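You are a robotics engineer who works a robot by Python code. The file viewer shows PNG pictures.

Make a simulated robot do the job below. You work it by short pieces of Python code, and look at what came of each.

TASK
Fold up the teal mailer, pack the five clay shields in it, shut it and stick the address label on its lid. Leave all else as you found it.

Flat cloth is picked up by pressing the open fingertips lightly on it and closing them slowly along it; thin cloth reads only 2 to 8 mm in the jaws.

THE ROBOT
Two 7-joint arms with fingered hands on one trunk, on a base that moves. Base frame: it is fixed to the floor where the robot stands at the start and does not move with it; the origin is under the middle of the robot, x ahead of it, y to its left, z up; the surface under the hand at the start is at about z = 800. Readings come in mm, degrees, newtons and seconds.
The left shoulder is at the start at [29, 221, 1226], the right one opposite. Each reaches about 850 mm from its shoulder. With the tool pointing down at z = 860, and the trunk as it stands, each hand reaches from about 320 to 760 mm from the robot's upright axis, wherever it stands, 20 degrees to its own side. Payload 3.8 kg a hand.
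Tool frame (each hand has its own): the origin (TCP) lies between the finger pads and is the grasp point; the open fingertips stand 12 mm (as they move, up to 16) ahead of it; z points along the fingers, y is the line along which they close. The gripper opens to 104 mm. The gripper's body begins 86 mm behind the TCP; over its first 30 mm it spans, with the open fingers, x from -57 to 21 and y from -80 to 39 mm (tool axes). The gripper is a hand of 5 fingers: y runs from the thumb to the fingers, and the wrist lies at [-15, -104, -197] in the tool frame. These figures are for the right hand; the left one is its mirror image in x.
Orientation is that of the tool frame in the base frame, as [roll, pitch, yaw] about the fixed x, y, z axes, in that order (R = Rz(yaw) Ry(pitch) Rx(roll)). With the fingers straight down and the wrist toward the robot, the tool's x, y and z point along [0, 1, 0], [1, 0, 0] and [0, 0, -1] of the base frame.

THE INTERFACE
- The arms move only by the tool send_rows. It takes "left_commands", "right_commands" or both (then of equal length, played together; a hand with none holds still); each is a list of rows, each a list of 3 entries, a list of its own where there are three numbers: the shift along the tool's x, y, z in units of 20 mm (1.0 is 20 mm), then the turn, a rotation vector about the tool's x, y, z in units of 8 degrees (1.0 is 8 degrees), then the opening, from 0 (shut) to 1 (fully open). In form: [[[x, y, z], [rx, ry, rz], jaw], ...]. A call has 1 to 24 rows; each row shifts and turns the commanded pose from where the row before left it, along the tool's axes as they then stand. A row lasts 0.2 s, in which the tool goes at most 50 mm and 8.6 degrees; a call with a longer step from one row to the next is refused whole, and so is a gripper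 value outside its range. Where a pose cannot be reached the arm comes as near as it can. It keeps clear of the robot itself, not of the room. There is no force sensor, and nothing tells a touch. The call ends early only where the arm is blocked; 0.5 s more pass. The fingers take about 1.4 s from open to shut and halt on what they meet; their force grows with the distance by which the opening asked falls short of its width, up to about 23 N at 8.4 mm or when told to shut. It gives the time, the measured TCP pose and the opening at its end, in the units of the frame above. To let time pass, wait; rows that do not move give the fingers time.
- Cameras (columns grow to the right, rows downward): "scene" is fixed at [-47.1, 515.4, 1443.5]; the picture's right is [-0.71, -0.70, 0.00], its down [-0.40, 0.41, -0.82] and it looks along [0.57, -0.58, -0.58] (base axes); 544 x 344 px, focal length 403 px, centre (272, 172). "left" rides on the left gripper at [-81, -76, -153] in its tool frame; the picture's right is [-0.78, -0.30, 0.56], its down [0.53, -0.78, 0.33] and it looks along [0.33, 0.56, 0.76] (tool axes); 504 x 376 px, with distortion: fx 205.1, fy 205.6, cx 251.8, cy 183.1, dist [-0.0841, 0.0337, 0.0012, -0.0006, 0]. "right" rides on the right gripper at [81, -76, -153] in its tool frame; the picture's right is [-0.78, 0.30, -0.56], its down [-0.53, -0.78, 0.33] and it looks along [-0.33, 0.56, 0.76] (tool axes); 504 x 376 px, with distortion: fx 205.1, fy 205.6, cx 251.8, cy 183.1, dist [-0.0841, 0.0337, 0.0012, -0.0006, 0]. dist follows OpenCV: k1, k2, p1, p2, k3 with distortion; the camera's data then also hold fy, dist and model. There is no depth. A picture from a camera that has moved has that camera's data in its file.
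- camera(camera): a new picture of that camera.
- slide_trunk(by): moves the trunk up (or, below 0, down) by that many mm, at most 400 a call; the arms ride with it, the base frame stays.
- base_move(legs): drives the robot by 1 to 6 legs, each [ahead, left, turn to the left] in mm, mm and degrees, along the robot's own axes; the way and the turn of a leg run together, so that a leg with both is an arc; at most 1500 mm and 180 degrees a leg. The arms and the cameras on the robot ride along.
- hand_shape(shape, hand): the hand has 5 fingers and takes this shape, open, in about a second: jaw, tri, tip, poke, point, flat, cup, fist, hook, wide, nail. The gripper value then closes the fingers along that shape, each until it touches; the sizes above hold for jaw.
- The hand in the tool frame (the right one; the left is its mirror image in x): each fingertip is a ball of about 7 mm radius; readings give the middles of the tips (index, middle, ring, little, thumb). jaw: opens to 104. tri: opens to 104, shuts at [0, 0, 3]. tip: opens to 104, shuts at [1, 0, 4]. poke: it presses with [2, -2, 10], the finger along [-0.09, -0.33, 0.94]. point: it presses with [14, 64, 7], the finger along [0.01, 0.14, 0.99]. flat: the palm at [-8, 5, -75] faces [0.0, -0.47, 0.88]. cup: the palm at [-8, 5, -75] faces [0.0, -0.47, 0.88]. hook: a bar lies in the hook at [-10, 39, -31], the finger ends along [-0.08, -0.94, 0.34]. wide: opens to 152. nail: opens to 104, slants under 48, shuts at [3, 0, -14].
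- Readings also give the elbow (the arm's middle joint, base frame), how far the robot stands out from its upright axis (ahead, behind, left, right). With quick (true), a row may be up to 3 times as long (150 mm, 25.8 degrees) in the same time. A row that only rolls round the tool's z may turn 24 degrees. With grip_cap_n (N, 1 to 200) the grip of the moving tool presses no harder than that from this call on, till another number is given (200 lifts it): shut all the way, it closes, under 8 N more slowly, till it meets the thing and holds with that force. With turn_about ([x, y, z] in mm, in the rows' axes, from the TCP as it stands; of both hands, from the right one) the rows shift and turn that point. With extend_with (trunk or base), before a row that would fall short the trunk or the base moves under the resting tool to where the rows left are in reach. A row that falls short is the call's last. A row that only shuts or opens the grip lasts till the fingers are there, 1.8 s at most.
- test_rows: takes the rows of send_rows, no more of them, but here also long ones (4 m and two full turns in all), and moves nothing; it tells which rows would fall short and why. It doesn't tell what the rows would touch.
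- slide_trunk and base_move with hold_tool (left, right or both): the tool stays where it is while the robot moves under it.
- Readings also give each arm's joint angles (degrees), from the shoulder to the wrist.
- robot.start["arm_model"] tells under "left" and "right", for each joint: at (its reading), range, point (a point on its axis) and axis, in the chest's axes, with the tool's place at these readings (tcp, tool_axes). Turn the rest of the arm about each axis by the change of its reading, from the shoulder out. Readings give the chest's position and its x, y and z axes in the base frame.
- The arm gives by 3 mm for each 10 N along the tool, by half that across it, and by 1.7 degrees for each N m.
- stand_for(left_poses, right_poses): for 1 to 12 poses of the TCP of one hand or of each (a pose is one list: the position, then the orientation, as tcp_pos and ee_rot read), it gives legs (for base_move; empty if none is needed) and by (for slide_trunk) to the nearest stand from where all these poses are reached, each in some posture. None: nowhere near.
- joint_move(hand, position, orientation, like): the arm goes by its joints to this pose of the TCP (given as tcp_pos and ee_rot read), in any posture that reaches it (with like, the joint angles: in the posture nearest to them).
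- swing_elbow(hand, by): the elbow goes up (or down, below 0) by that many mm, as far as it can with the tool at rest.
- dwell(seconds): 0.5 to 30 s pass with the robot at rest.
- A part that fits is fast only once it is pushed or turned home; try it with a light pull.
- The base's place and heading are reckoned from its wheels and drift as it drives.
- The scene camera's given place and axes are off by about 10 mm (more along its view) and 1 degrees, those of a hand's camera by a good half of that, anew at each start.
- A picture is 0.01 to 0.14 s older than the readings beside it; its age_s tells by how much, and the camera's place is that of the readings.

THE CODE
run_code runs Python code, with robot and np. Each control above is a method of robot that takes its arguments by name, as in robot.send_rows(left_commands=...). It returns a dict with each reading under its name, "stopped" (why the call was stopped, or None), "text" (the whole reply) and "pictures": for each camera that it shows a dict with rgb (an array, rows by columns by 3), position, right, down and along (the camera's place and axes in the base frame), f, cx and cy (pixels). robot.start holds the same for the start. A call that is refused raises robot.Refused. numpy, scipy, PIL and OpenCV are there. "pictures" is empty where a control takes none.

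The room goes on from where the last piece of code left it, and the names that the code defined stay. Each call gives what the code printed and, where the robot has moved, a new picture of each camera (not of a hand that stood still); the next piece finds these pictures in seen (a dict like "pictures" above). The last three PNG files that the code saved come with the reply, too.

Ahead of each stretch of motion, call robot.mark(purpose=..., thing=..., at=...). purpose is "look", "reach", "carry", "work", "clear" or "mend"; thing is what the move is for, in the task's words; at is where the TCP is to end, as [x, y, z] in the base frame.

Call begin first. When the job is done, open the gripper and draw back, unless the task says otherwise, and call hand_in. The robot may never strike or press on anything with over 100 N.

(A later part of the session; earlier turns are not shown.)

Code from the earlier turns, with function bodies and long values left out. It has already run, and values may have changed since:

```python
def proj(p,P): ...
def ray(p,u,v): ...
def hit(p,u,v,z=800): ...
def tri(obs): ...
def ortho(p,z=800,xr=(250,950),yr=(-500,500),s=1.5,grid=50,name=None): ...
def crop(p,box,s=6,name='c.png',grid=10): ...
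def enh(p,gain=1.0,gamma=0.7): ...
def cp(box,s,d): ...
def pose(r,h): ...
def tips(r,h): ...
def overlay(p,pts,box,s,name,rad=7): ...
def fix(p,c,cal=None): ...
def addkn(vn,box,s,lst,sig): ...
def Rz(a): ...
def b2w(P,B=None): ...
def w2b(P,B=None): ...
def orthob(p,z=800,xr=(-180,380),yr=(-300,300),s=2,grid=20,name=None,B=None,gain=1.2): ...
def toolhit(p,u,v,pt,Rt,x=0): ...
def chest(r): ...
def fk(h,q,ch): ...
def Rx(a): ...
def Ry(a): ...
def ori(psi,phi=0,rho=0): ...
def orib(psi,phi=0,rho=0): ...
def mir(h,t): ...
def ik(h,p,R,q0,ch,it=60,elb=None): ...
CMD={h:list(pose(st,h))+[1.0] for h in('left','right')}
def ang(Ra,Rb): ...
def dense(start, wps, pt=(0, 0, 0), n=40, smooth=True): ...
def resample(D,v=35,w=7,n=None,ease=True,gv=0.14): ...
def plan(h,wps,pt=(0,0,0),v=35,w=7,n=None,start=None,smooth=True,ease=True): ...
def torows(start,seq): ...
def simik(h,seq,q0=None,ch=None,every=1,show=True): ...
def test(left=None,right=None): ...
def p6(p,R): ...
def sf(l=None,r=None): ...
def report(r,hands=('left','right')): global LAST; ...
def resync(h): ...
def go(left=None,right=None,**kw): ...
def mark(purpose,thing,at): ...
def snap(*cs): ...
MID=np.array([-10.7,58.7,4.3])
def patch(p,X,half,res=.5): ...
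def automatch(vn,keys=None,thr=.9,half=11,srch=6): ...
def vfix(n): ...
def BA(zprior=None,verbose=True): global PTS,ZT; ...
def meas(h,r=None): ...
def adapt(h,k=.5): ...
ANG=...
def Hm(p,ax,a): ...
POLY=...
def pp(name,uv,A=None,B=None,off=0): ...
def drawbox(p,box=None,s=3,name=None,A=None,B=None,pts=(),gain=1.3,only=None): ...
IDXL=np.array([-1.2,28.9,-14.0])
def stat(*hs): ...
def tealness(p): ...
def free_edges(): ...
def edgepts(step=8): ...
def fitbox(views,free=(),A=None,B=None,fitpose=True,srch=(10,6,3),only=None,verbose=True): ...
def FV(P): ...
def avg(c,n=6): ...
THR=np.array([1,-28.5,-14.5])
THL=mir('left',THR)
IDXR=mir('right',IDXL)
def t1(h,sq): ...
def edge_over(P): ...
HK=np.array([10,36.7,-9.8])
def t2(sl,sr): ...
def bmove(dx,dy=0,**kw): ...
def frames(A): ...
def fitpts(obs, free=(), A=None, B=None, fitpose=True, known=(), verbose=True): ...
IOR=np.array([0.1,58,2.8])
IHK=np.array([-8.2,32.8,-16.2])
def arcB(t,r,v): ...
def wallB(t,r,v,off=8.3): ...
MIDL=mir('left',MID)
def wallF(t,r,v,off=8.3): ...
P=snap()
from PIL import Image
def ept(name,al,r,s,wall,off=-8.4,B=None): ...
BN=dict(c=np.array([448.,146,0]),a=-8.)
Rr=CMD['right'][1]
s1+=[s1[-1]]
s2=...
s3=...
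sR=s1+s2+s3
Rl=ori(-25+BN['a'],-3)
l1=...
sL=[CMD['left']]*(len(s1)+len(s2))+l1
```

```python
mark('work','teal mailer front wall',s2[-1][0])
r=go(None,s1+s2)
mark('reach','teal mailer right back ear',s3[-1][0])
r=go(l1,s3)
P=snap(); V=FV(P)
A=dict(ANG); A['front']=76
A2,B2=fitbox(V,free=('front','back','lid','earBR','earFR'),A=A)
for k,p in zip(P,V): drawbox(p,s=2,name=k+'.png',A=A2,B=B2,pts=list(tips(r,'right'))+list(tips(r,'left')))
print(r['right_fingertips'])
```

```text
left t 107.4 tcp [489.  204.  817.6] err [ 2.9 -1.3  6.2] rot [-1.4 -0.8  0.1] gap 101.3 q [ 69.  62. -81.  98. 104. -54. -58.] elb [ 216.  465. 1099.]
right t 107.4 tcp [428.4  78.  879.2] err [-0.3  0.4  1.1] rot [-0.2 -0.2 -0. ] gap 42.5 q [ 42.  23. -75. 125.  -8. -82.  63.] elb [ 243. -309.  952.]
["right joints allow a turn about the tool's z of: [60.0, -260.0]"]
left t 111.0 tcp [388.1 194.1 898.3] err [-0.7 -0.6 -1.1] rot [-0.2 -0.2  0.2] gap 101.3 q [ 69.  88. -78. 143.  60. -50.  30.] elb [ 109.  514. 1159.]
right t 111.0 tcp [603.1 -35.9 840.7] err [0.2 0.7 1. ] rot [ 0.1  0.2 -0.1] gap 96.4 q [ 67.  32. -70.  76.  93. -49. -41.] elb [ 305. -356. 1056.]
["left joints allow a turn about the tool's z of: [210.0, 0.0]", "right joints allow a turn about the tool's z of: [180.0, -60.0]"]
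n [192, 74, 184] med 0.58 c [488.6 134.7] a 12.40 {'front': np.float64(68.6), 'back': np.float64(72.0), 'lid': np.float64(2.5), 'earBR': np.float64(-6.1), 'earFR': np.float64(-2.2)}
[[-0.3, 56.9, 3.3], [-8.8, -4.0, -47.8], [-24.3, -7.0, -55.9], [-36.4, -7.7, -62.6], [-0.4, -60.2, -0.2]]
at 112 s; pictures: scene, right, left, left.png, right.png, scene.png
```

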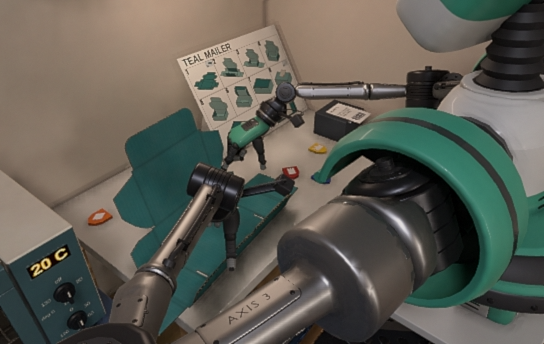

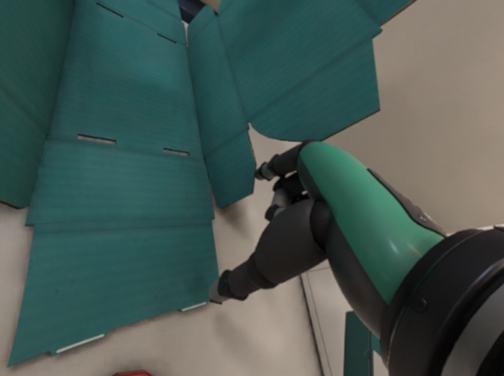

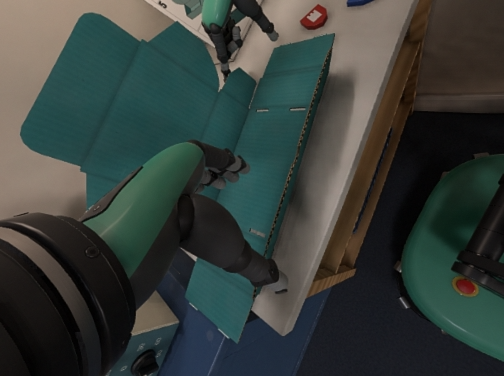

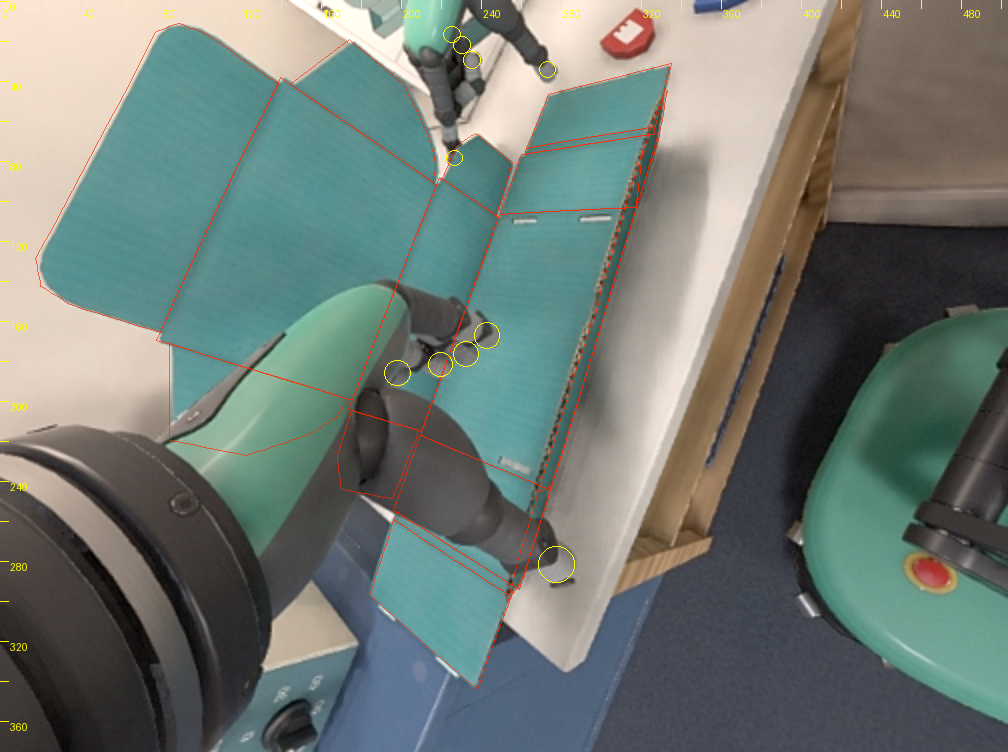

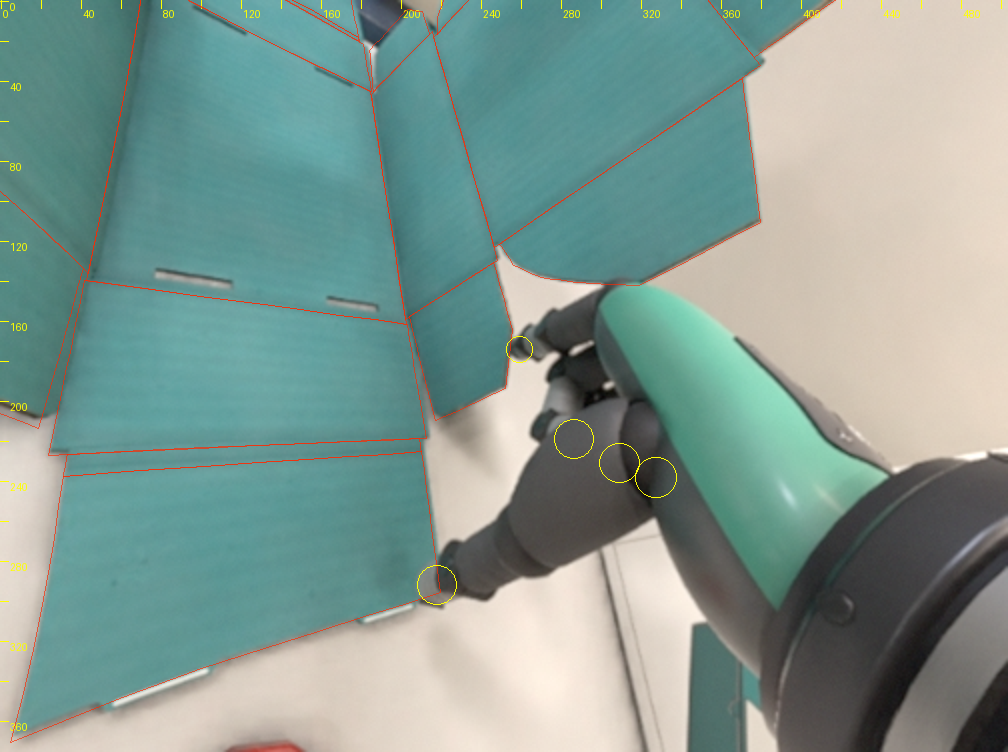

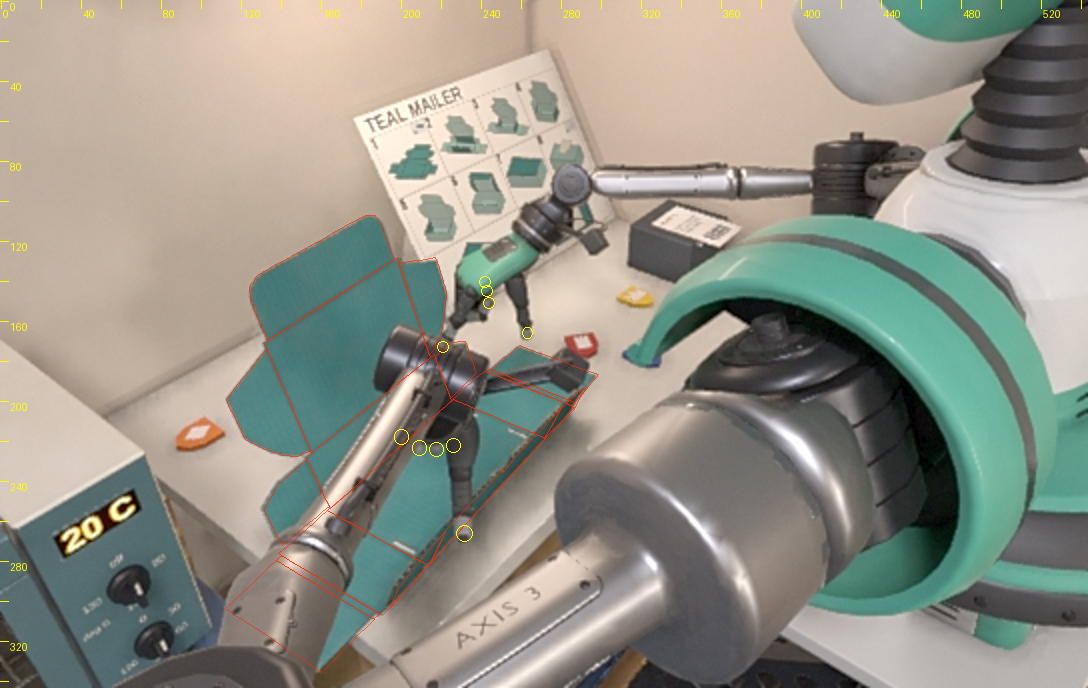

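```python
BOX=B2; ANG.update(A2)
def turned(B,piv,da):
    p=b2w((piv[0],piv[1],0),B); return dict(c=p+Rz(da)@(B['c']-p),a=B['a']+da)
Rr=CMD['right'][1]
s=plan('right',[(b2w((101,-143,845),turned(BOX,(30,115),da)),Rr,1) for da in(-2,-8,-14,-20)],pt=IOR,v=15)
BT=turned(BOX,(30,115),-20); print(BT,edge_over(b2w((-61,-247.5,0),BT)),len(s))
t2(None,s)
mark('work','teal mailer',s[-1][0])
r=go(None,s)
P=snap(); V=FV(P)
A2,B2=fitbox(V,free=('front','back','lid','earBR','earFR'),B=BT,srch=(14,10,6,3))
print(edge_over(b2w((-61,-247.5,0),B2)),w2b(tips(r,'right')[0],B2))
for k,p in zip(P,V): drawbox(p,s=2,name=k+'.png',A=A2,B=B2,pts=list(tips(r,'right')[[0,4]])+list(tips(r,'left')))
```

```text
{'c': array([448.27503746, 143.44030714,   0.        ]), 'a': np.float64(-7.6032242453135055)} 29.22437358338948 8
8 ['every row is in reach']
left t 117.5 tcp [388.1 194.1 898.4] err [-0.7 -0.6 -1. ] rot [-0.2 -0.2  0.2] gap 101.3 q [ 69.  88. -78. 143.  60. -50.  30.] elb [ 109.  514. 1159.]
right t 117.5 tcp [511.6 -64.6 842.2] err [1.9 1.4 2.5] rot [ 0.1  0.2 -0.1] gap 90.2 q [ 60.  49. -70. 102.  86. -45. -29.] elb [ 249. -425. 1058.]
["right joints allow a turn about the tool's z of: [180.0, -150.0]"]
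n [99, 71, 177] med 0.61 c [456.7 146. ] a -7.40 {'front': np.float64(68.3), 'back': np.float64(78.5), 'lid': np.float64(-5.9), 'earBR': np.float64(-3.0), 'earFR': np.float64(16.2)}
19.662404778603843 [  94.60925565 -145.69233436  848.37552839]
at 119 s; pictures: scene, right, left.png, right.png, scene.png
```

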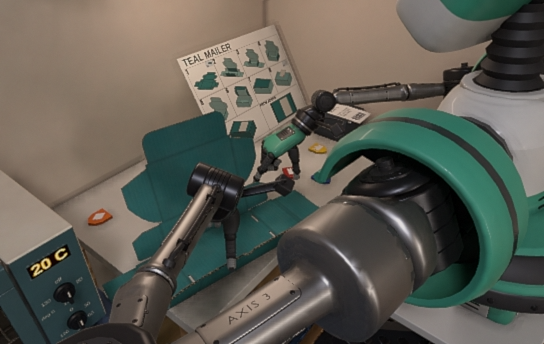

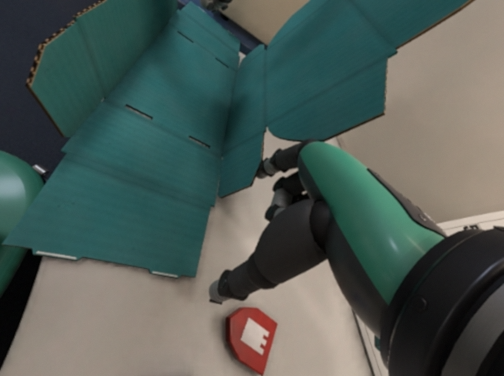

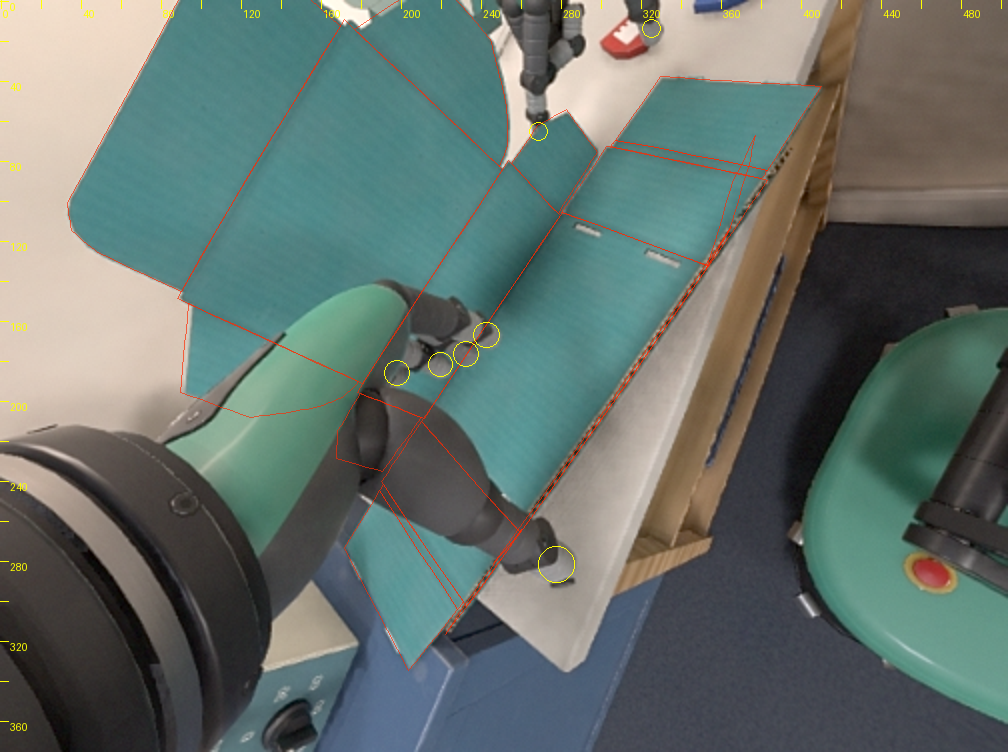

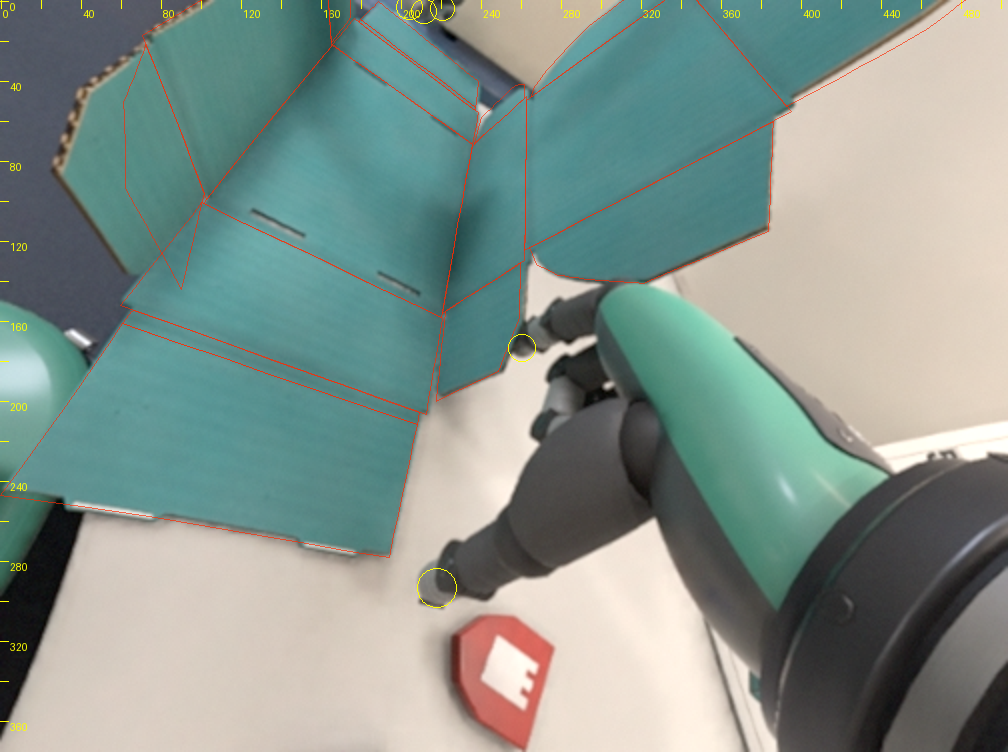

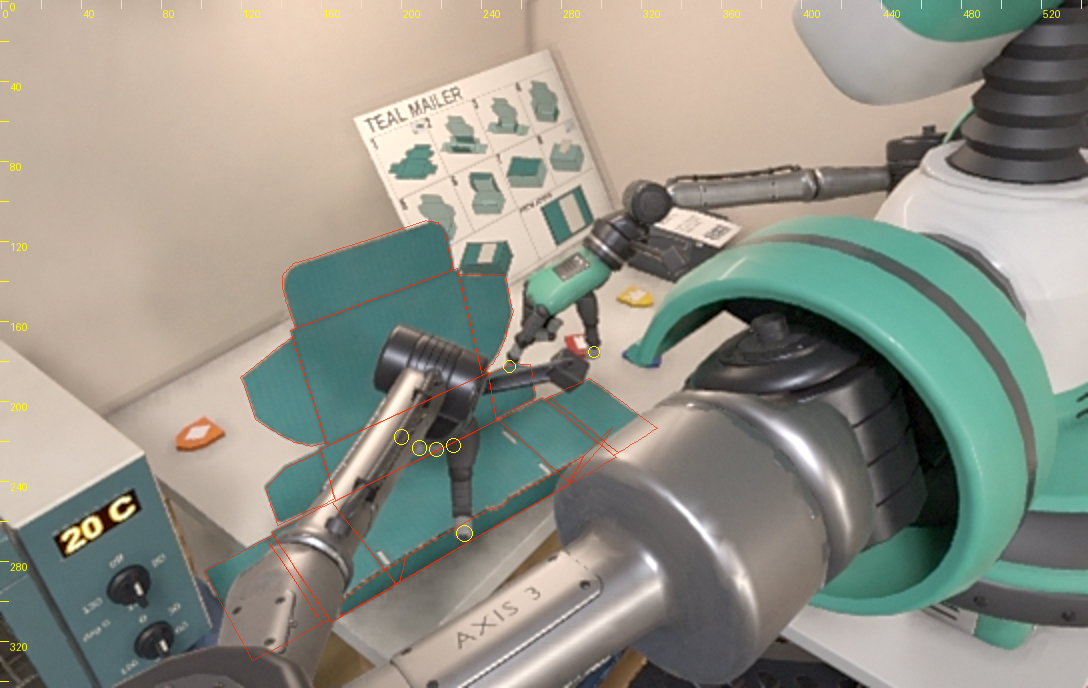

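```python
print(r['right_fingertips'])
A=dict(ANG); A.update(front=68.3,back=77,lid=-3,earBR=-3,earFR=-2)
A2,B2=fitbox(V,free=('front','back','lid','earBR'),A=A,B=B2,srch=(6,3))
BOX=B2; ANG.update(A2)
BT=turned(BOX,(25,150),-1.8); print(BT,edge_over(b2w((-61,-247.5,0),BT)))
tipc=w2b(CMD['right'][0]+CMD['right'][1]@IOR); print(tipc)
sR=plan('right',[(b2w(tipc,BT),CMD['right'][1],1)],pt=IOR,n=2,ease=False)
Rl=ori(-20+BT['a'],-3)
sL=plan('left',[(b2w((-14,20,870),BT),Rl,1),(b2w((-14,20,815),BT),Rl,1)],pt=MIDL,n=5)
sL+=plan('left',[(b2w((-14,20,802.5),BT),Rl,1)],pt=MIDL,n=2,start=sL[-1],ease=False)
t2(sL,sR); simik('left',sL)
mark('reach','teal mailer base',sL[-1][0])
r=go(sL,sR)
P=snap(); V=FV(P)
A2,B2=fitbox(V,free=('front','back','lid','earBR'),B=BT,srch=(8,6,3))
print(edge_over(b2w((-61,-247.5,0),B2))); BOX=B2; ANG.update(A2); stat()
for k,p in zip(P,V): drawbox(p,s=2,name=k+'.png',A=A2,B=B2,pts=list(tips(r,'right')[[0,4]])+list(tips(r,'left')))
```

```text
[[-0.3, 57.9, 1.9], [-8.8, -4.0, -47.8], [-24.3, -7.0, -55.9], [-36.4, -7.7, -62.6], [-0.4, -60.2, -0.2]]
n [98, 70, 168] med 0.59 c [456.7 146. ] a -7.42 {'front': np.float64(68.4), 'back': np.float64(78.5), 'lid': np.float64(-5.9), 'earBR': np.float64(-3.1)}
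{'c': array([452.13544751, 147.4968348 ,   0.        ]), 'a': np.float64(-9.220244401220182)} 31.241938146455425
[  92.53932576 -146.98365205  845.        ]
7 ['every row is in reach']
0 [387. 192. 890.] q [ 68.  86. -79. 143.  56. -51.  34.] e0.0 elb [ 117.  510. 1155.] wr [ 315.  254. 1093.]
1 [385. 189. 871.] q [ 65.  85. -81. 142.  49. -50.  40.] e0.0 elb [ 124.  508. 1148.] wr [ 311.  248. 1074.]
2 [385. 189. 852.] q [ 63.  83. -83. 140.  45. -49.  41.] e0.0 elb [ 128.  507. 1142.] wr [ 311.  248. 1054.]
3 [385. 189. 832.] q [ 61.  82. -85. 139.  41. -47.  43.] e0.0 elb [ 132.  505. 1135.] wr [ 311.  248. 1035.]
4 [385. 189. 822.] q [ 60.  81. -86. 138.  39. -46.  43.] e0.0 elb [ 134.  504. 1131.] wr [ 311.  248. 1025.]
5 [385. 189. 816.] q [ 60.  81. -86. 137.  37. -45.  44.] e0.0 elb [ 135.  504. 1129.] wr [ 311.  248. 1019.]
6 [385. 189. 810.] q [ 59.  80. -86. 136.  36. -45.  45.] e0.0 elb [ 137.  503. 1126.] wr [ 311.  248. 1012.]
left t 123.1 tcp [386.7 188.1 815.2] err [ 1.4 -0.5  5.3] rot [-0.6 -1.6  0. ] gap 100.2 q [ 57.  81. -85. 137.  34. -44.  46.] elb [ 134.  504. 1128.]
right t 123.1 tcp [498.9 -67.1 842.1] err [-1.3 -0.3  2.4] rot [ 0.1  0.2 -0.1] gap 90.1 q [ 60.  51. -71. 105.  85. -44. -28.] elb [ 243. -431. 1056.]
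["left joints allow a turn about the tool's z of: [220.0, -120.0]", "right joints allow a turn about the tool's z of: [170.0, -160.0]"]
n [117, 63, 143] med 0.30 c [451.2 148. ] a -9.71 {'front': np.float64(69.1), 'back': np.float64(73.5), 'lid': np.float64(2.2), 'earBR': np.float64(-2.3)}
33.994712134445365
left defl [ 1.4 -0.8  6.2] tips [[-16.7, 3.5, 811.3], [-12.3, 20.5, 811.1], [-127.0, 48.9, 814.3]] tool [[-5.8, 59.1, 2.5], [11.7, 57.6, 2.9], [0.2, -60.1, 2.3]]
right defl [-1.1 -0.1  3. ] tips [[94.1, -147.4, 848.3], [90.1, -216.0, 888.8], [72.8, -262.7, 833.9]] tool [[-0.3, 57.9, 1.9], [-8.8, -4.0, -47.8], [-0.4, -60.2, -0.2]]
at 125 s; pictures: scene, right, left, left.png, right.png, scene.png
```

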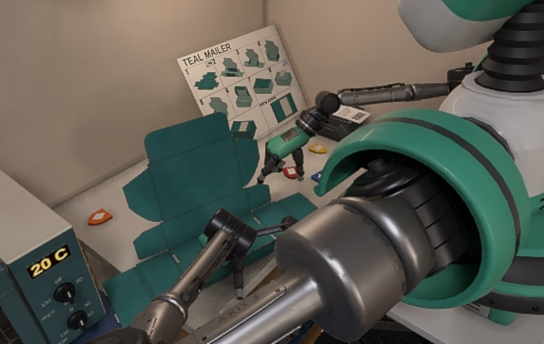

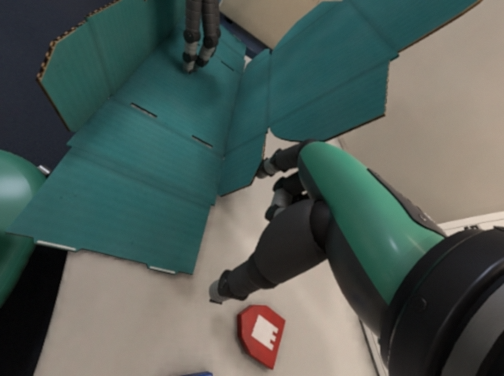

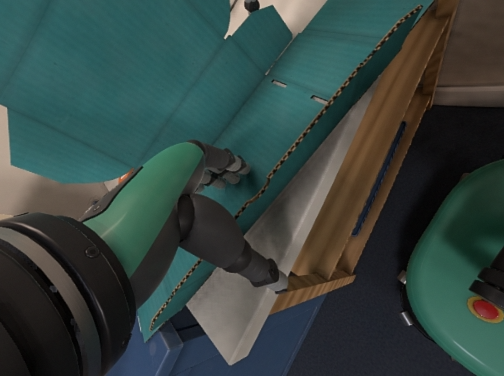

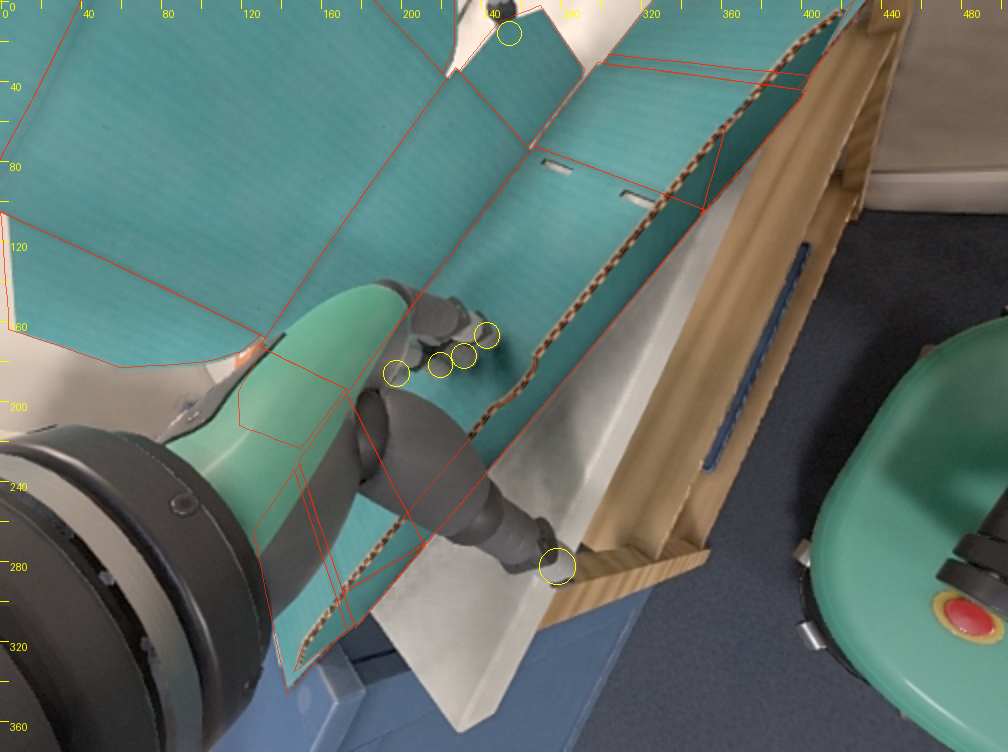

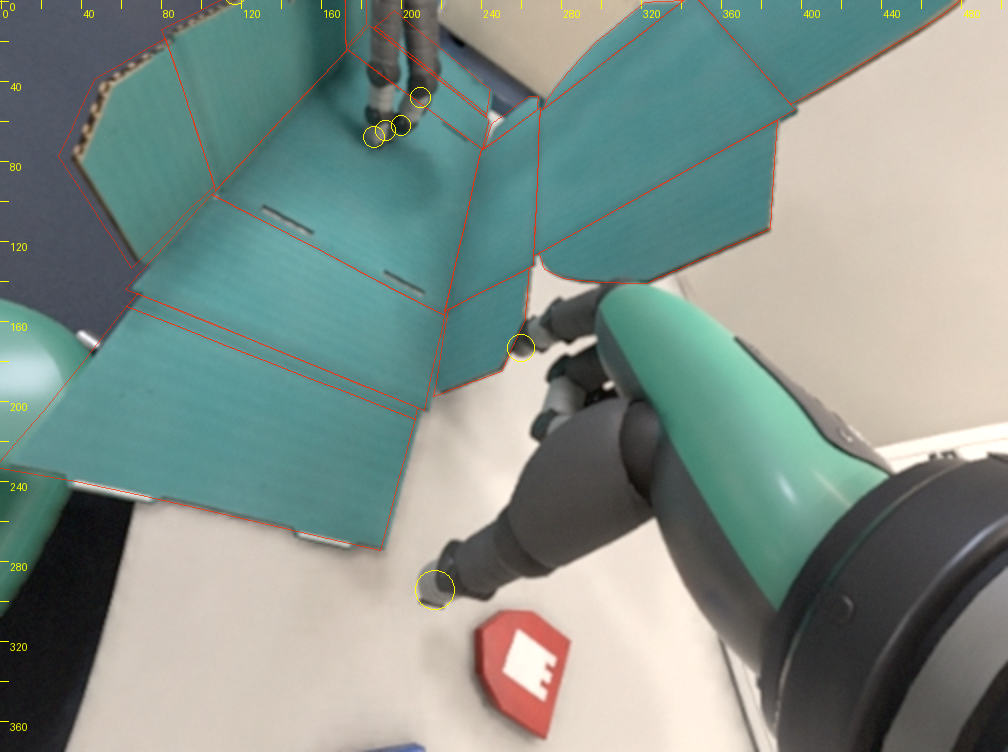

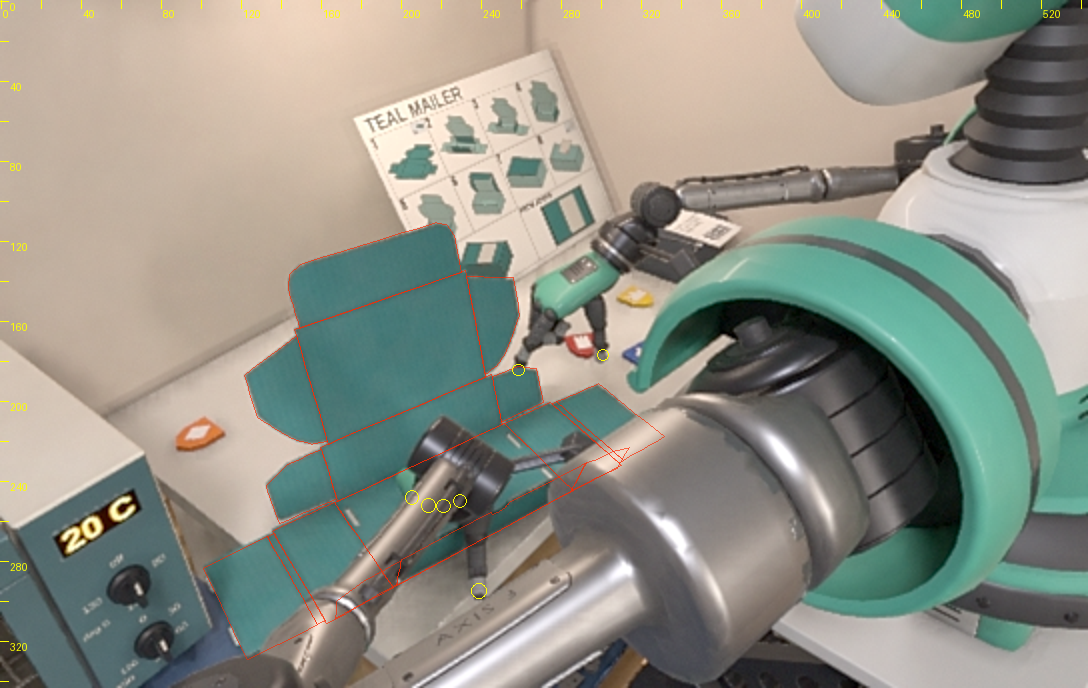

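```python
def eptz(name,al,s,wall,z,off=-8.4):
    a=ept(name,al,20,s,wall,off); b=ept(name,al,60,s,wall,off); return a+(b-a)*(z-a[2])/(b[2]-a[2])
s=plan('right',[(eptz('earBR',al,42,78,843),orib(80-al*.1,8),1) for al in(10,25,40,60)],pt=IOR,v=10)
print(len(s),[w2b(x[0]+x[1]@IOR).round() for x in s])
mark('work','teal mailer right back ear',s[-1][0])
r=go(None,s)
P=snap(); V=FV(P)
A=dict(ANG); A['earBR']=50
A2,B2=fitbox(V,free=('front','back','lid'),A=A,srch=(8,6,3),only=[k for k in POLY if k!='earBR'])
stat()
for k,p in zip(P,V): drawbox(p,s=2,name=k+'.png',A=A2,B=B2,pts=list(tips(r,'right')[[0,4]])+list(tips(r,'left')))
```

```text
8 [array([  91., -147.,  844.]), array([  82., -148.,  843.]), array([  74., -148.,  843.]), array([  66., -147.,  843.]), array([  59., -145.,  843.]), array([  52., -141.,  843.]), array([  46., -136.,  843.]), array([  43., -133.,  843.])]
left t 127.3 tcp [387.2 188.2 817.6] err [ 1.9 -0.4  7.7] rot [-0.5 -2.   0.2] gap 100.8 q [ 57.  81. -85. 137.  34. -44.  46.] elb [ 129.  504. 1131.]
right t 127.3 tcp [449.4 -44.9 840.4] err [ 3.4 -2.1  2.7] rot [ 0.1 -0.2 -0.7] gap 88.5 q [ 57.  54. -74. 118.  65. -41.  -3.] elb [ 227. -442. 1058.]
["right joints allow a turn about the tool's z of: [110.0, -180.0]"]
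n [80, 41, 73] med 0.81 c [453.1 147.9] a -9.35 {'front': np.float64(69.9), 'back': np.float64(49.3), 'lid': np.float64(50.0)}
left defl [ 1.8 -0.5  7.4] tips [[-16.1, 3.9, 814.0], [-11.8, 20.3, 812.5], [-126.6, 48.9, 816.4]] tool [[-5.8, 59.1, 2.5], [11.1, 57.8, 4.2], [0.2, -60.1, 2.3]]
right defl [ 3.6 -1.5  2.9] tips [[47.8, -138.5, 846.0], [36.0, -203.2, 887.2], [14.0, -247.6, 832.0]] tool [[-1.5, 54.9, 2.3], [-8.8, -4.0, -47.8], [-0.4, -60.2, -0.2]]
at 129 s; pictures: scene, right, left.png, right.png, scene.png
```

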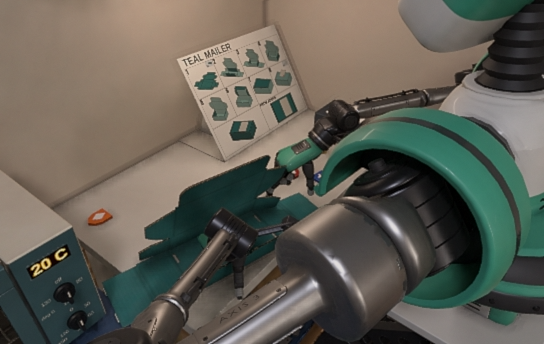

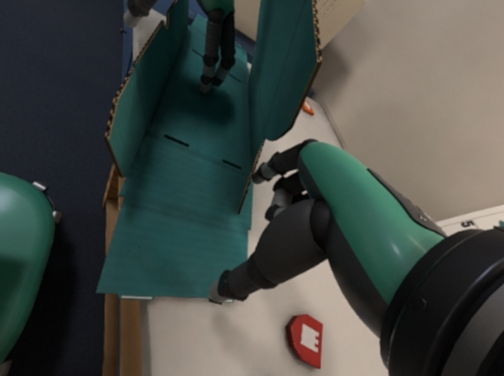

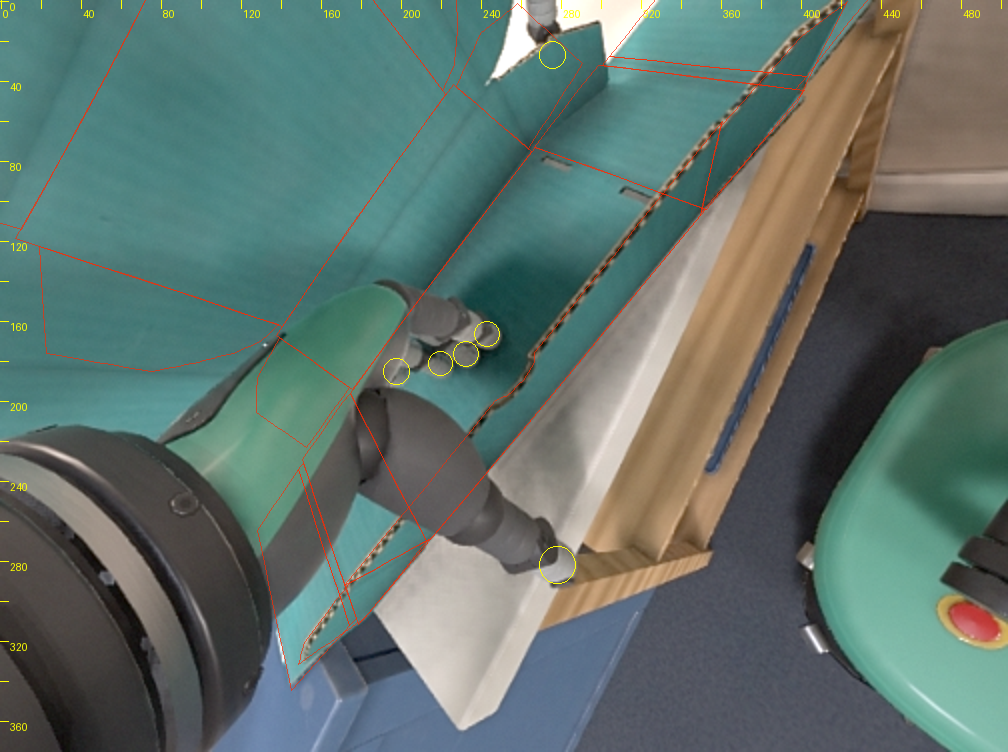

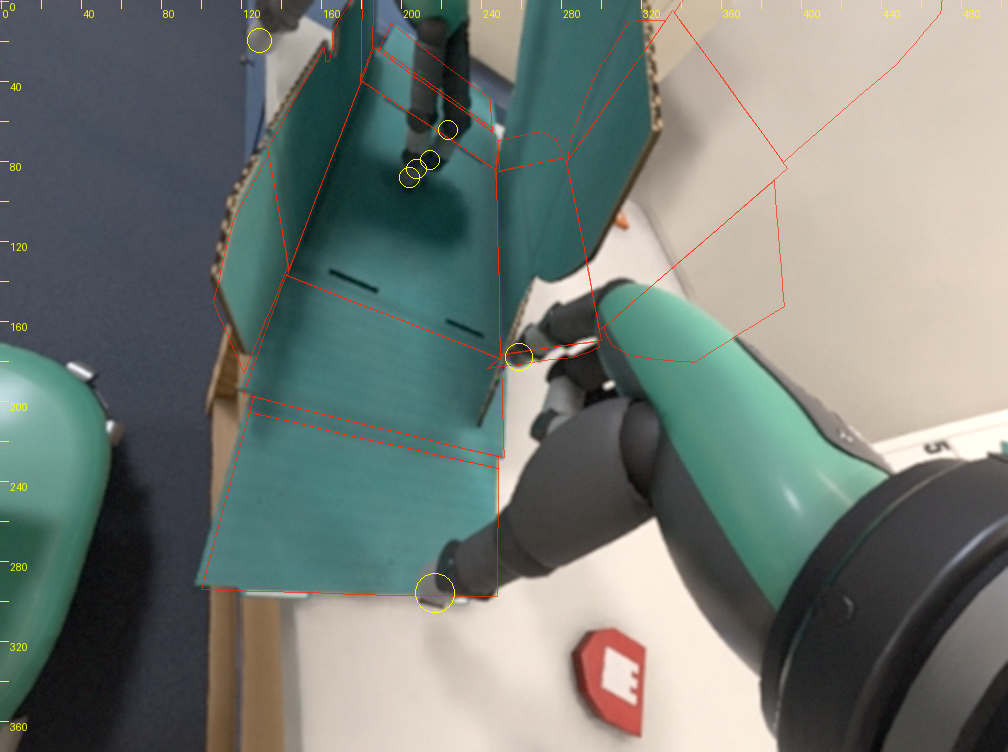

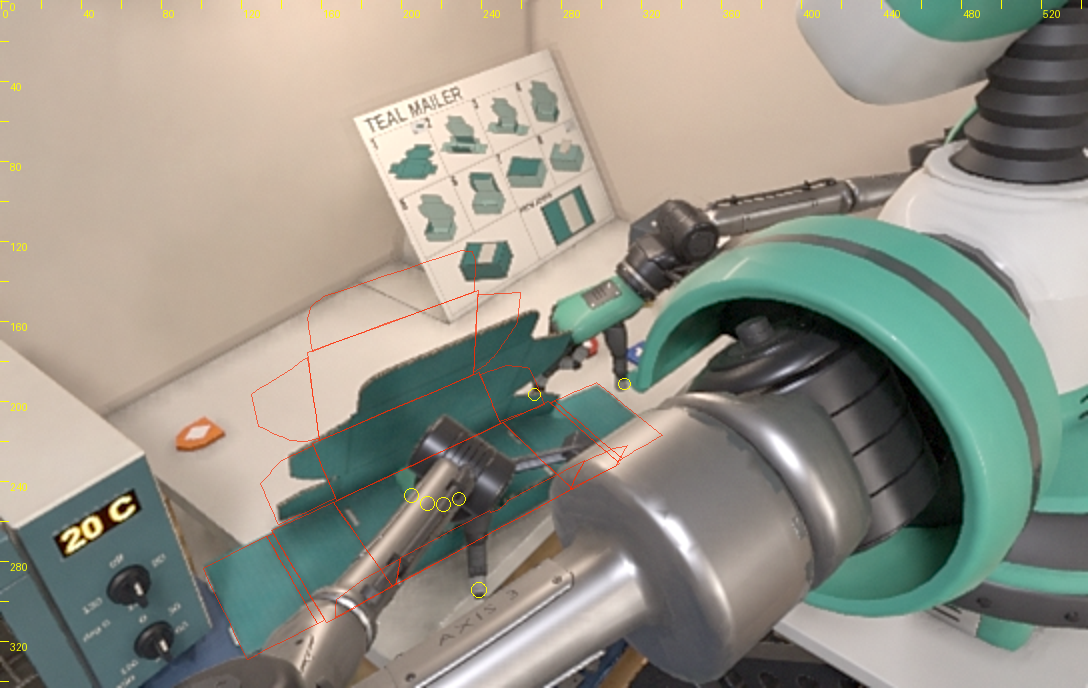

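```python
A=dict(ANG); A.update(back=110,lid=0,earBR=12)
A2,B2=fitbox(V,free=('front','back','lid','earBR','wingR','tuck'),A=A,B=BOX,srch=(12,8,5,3))
for k,p in zip(P,V):
    if k=='right': drawbox(p,box=(150,0,380,260),s=4,name=k+'.png',A=A2,B=B2,pts=list(tips(r,'right')[[0,4]]),gain=1.8)
    if k=='left': drawbox(p,box=(180,0,380,130),s=5,name=k+'.png',A=A2,B=B2,pts=list(tips(r,'right')[[0,4]]),gain=1.3)
    if k=='scene': drawbox(p,box=(100,120,340,330),s=4,name=k+'.png',A=A2,B=B2,pts=list(tips(r,'right')[[0,4]]),gain=1.6)
```

```text
n [86, 71, 139] med 0.71 c [453.  148.2] a -9.26 {'front': np.float64(69.9), 'back': np.float64(114.9), 'lid': np.float64(-1.3), 'earBR': np.float64(14.5), 'wingR': np.float64(-4.0), 'tuck': np.float64(8.0)}
at 129 s; pictures: left.png, right.png, scene.png
```

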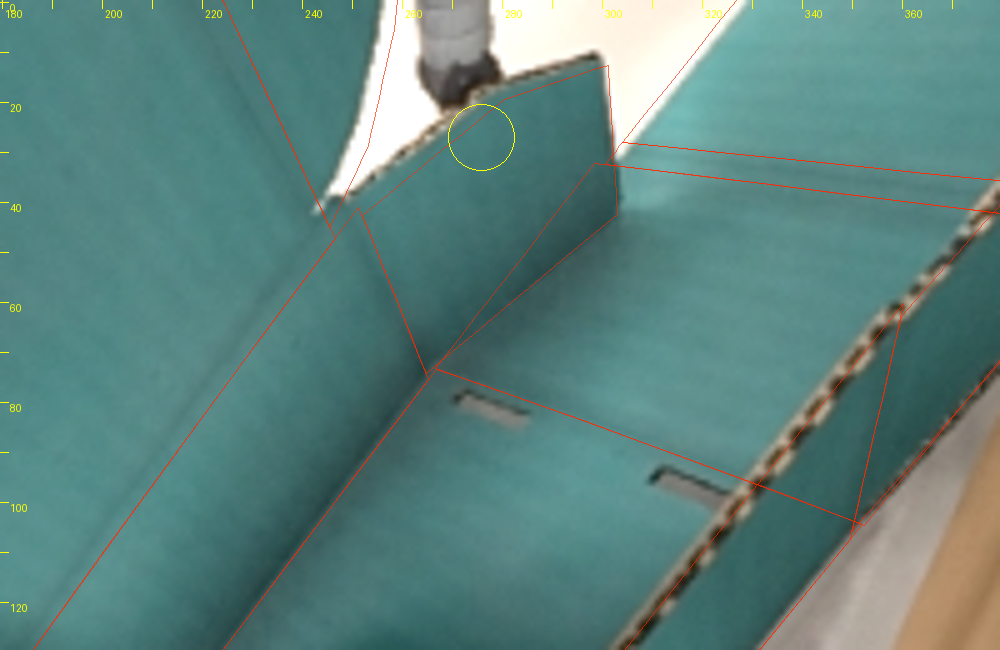

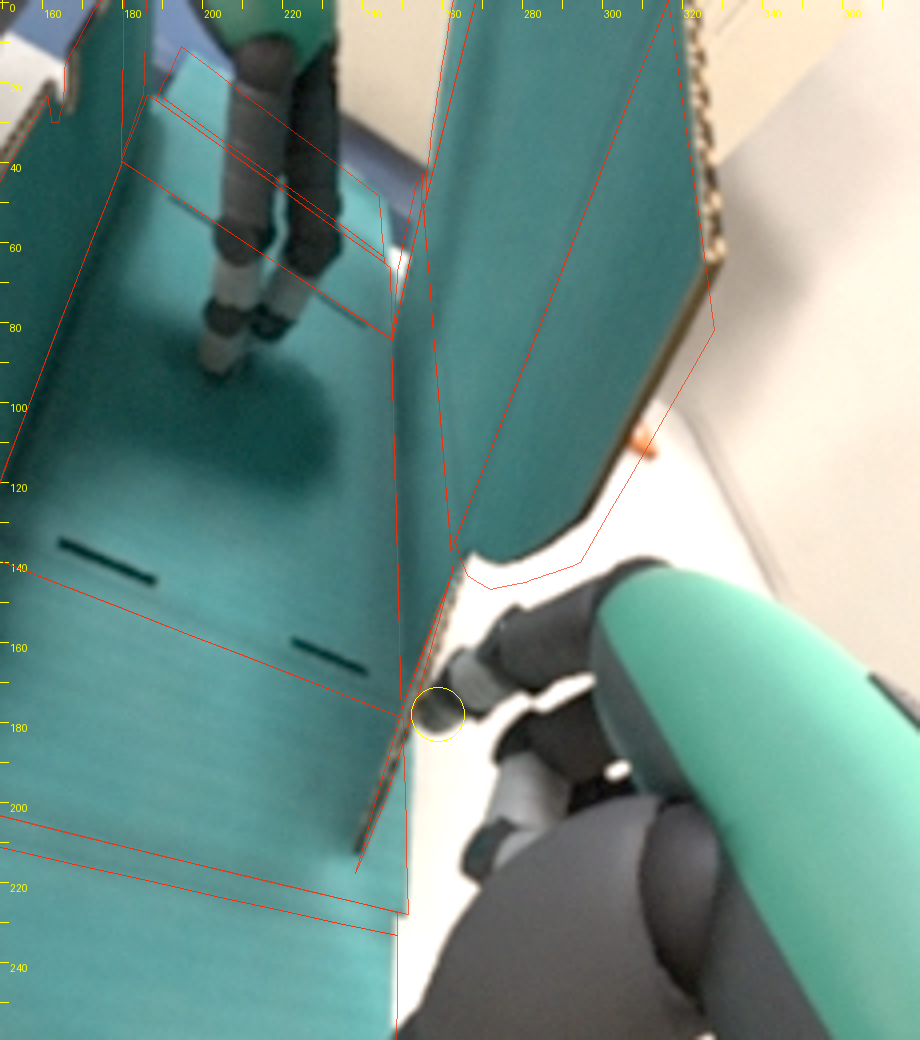

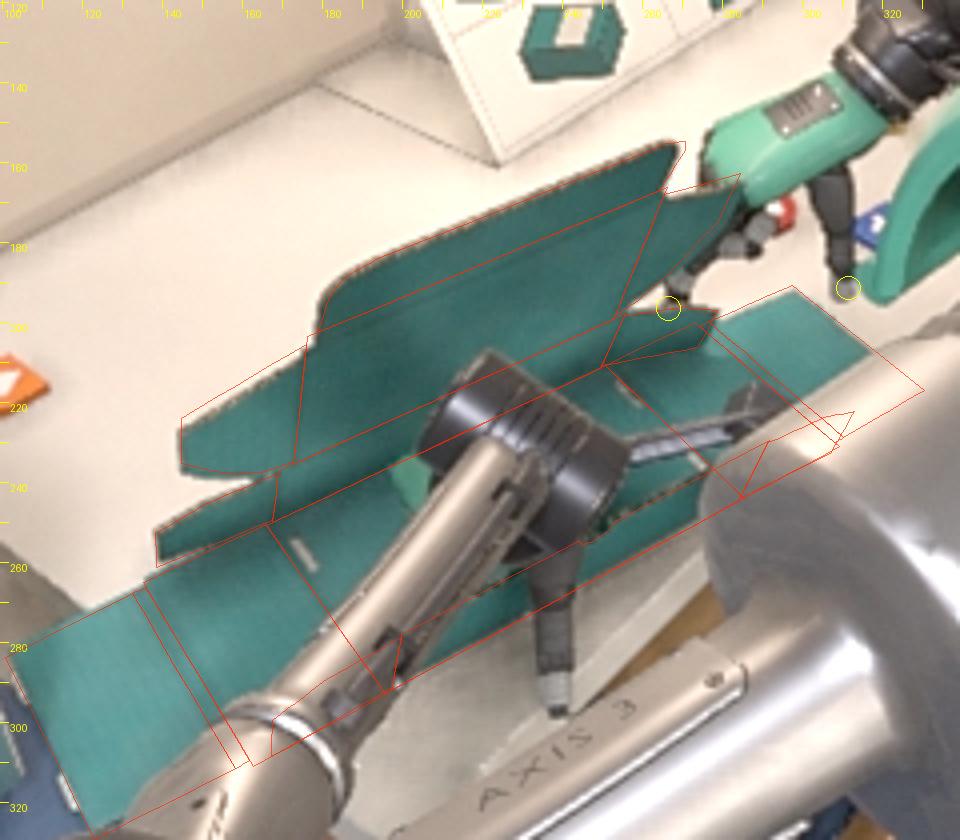

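```python
BOX=B2
W=[(b2w((60,-147,837)),orib(78,4,10),1),(ept('earBR',14,17,49,87),orib(80,0,20),1)]
W+=[(ept('earBR',al,17,49,w,-7),orib(ps,0,ro),1) for al,w,ps,ro in((30,86,80,20),(48,84,78,18),(66,80,75,13))]
s=plan('right',W,pt=IOR,v=13)
print(len(s),[w2b(x[0]+x[1]@IOR).round().tolist() for x in s]); t2(None,s)
mark('work','teal mailer right back ear',s[-1][0])
r=go(None,s)
P=snap(); V=FV(P)
A=dict(ANG); A.update(earBR=58,back=84,lid=0)
A2,B2=fitbox(V,free=('front','back','lid','earBR'),A=A,srch=(12,8,6,3))
stat()
for k,p in zip(P,V): drawbox(p,s=2,name=k+'.png',A=A2,B=B2,pts=list(tips(r,'right')[[0,4]])+list(tips(r,'left')))
```

```text
9 [[45.0, -137.0, 843.0], [54.0, -142.0, 841.0], [61.0, -148.0, 835.0], [64.0, -153.0, 823.0], [59.0, -153.0, 820.0], [47.0, -150.0, 821.0], [38.0, -144.0, 822.0], [31.0, -136.0, 824.0], [29.0, -131.0, 826.0]]
9 ['every row is in reach']
left t 134.1 tcp [388.9 184.4 816.2] err [ 3.6 -4.2  6.3] rot [-0.6 -1.7 -0.4] gap 101.8 q [ 57.  81. -85. 137.  34. -44.  45.] elb [ 134.  501. 1129.]
right t 134.1 tcp [439.5 -40.1 830.3] err [ 2.5 -0.9  1.6] rot [-0.   0.2 -0.1] gap 89.7 q [ 62.  48. -76. 108.  84. -51. -11.] elb [ 255. -419. 1056.]
["right joints allow a turn about the tool's z of: [170.0, -160.0]"]
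n [109, 35, 153] med 0.39 c [449.1 147.9] a -10.88 {'front': np.float64(69.5), 'back': np.float64(84.3), 'lid': np.float64(0.1), 'earBR': np.float64(56.4)}
left defl [ 3.4 -2.8  5.8] tips [[-15.8, -0.5, 812.4], [-9.6, 14.5, 810.3], [-125.4, 46.5, 815.2]] tool [[-5.8, 59.1, 2.5], [10.4, 59.7, 4.7], [0.2, -60.1, 2.3]]
right defl [ 1.2 -0.4  1.6] tips [[27.1, -140.9, 826.0], [34.7, -196.9, 874.8], [1.7, -246.2, 830.5]] tool [[1.4, 48.1, 4.7], [-8.8, -4.0, -47.8], [-0.4, -60.2, -0.2]]
at 136 s; pictures: scene, right, left.png, right.png, scene.png
```

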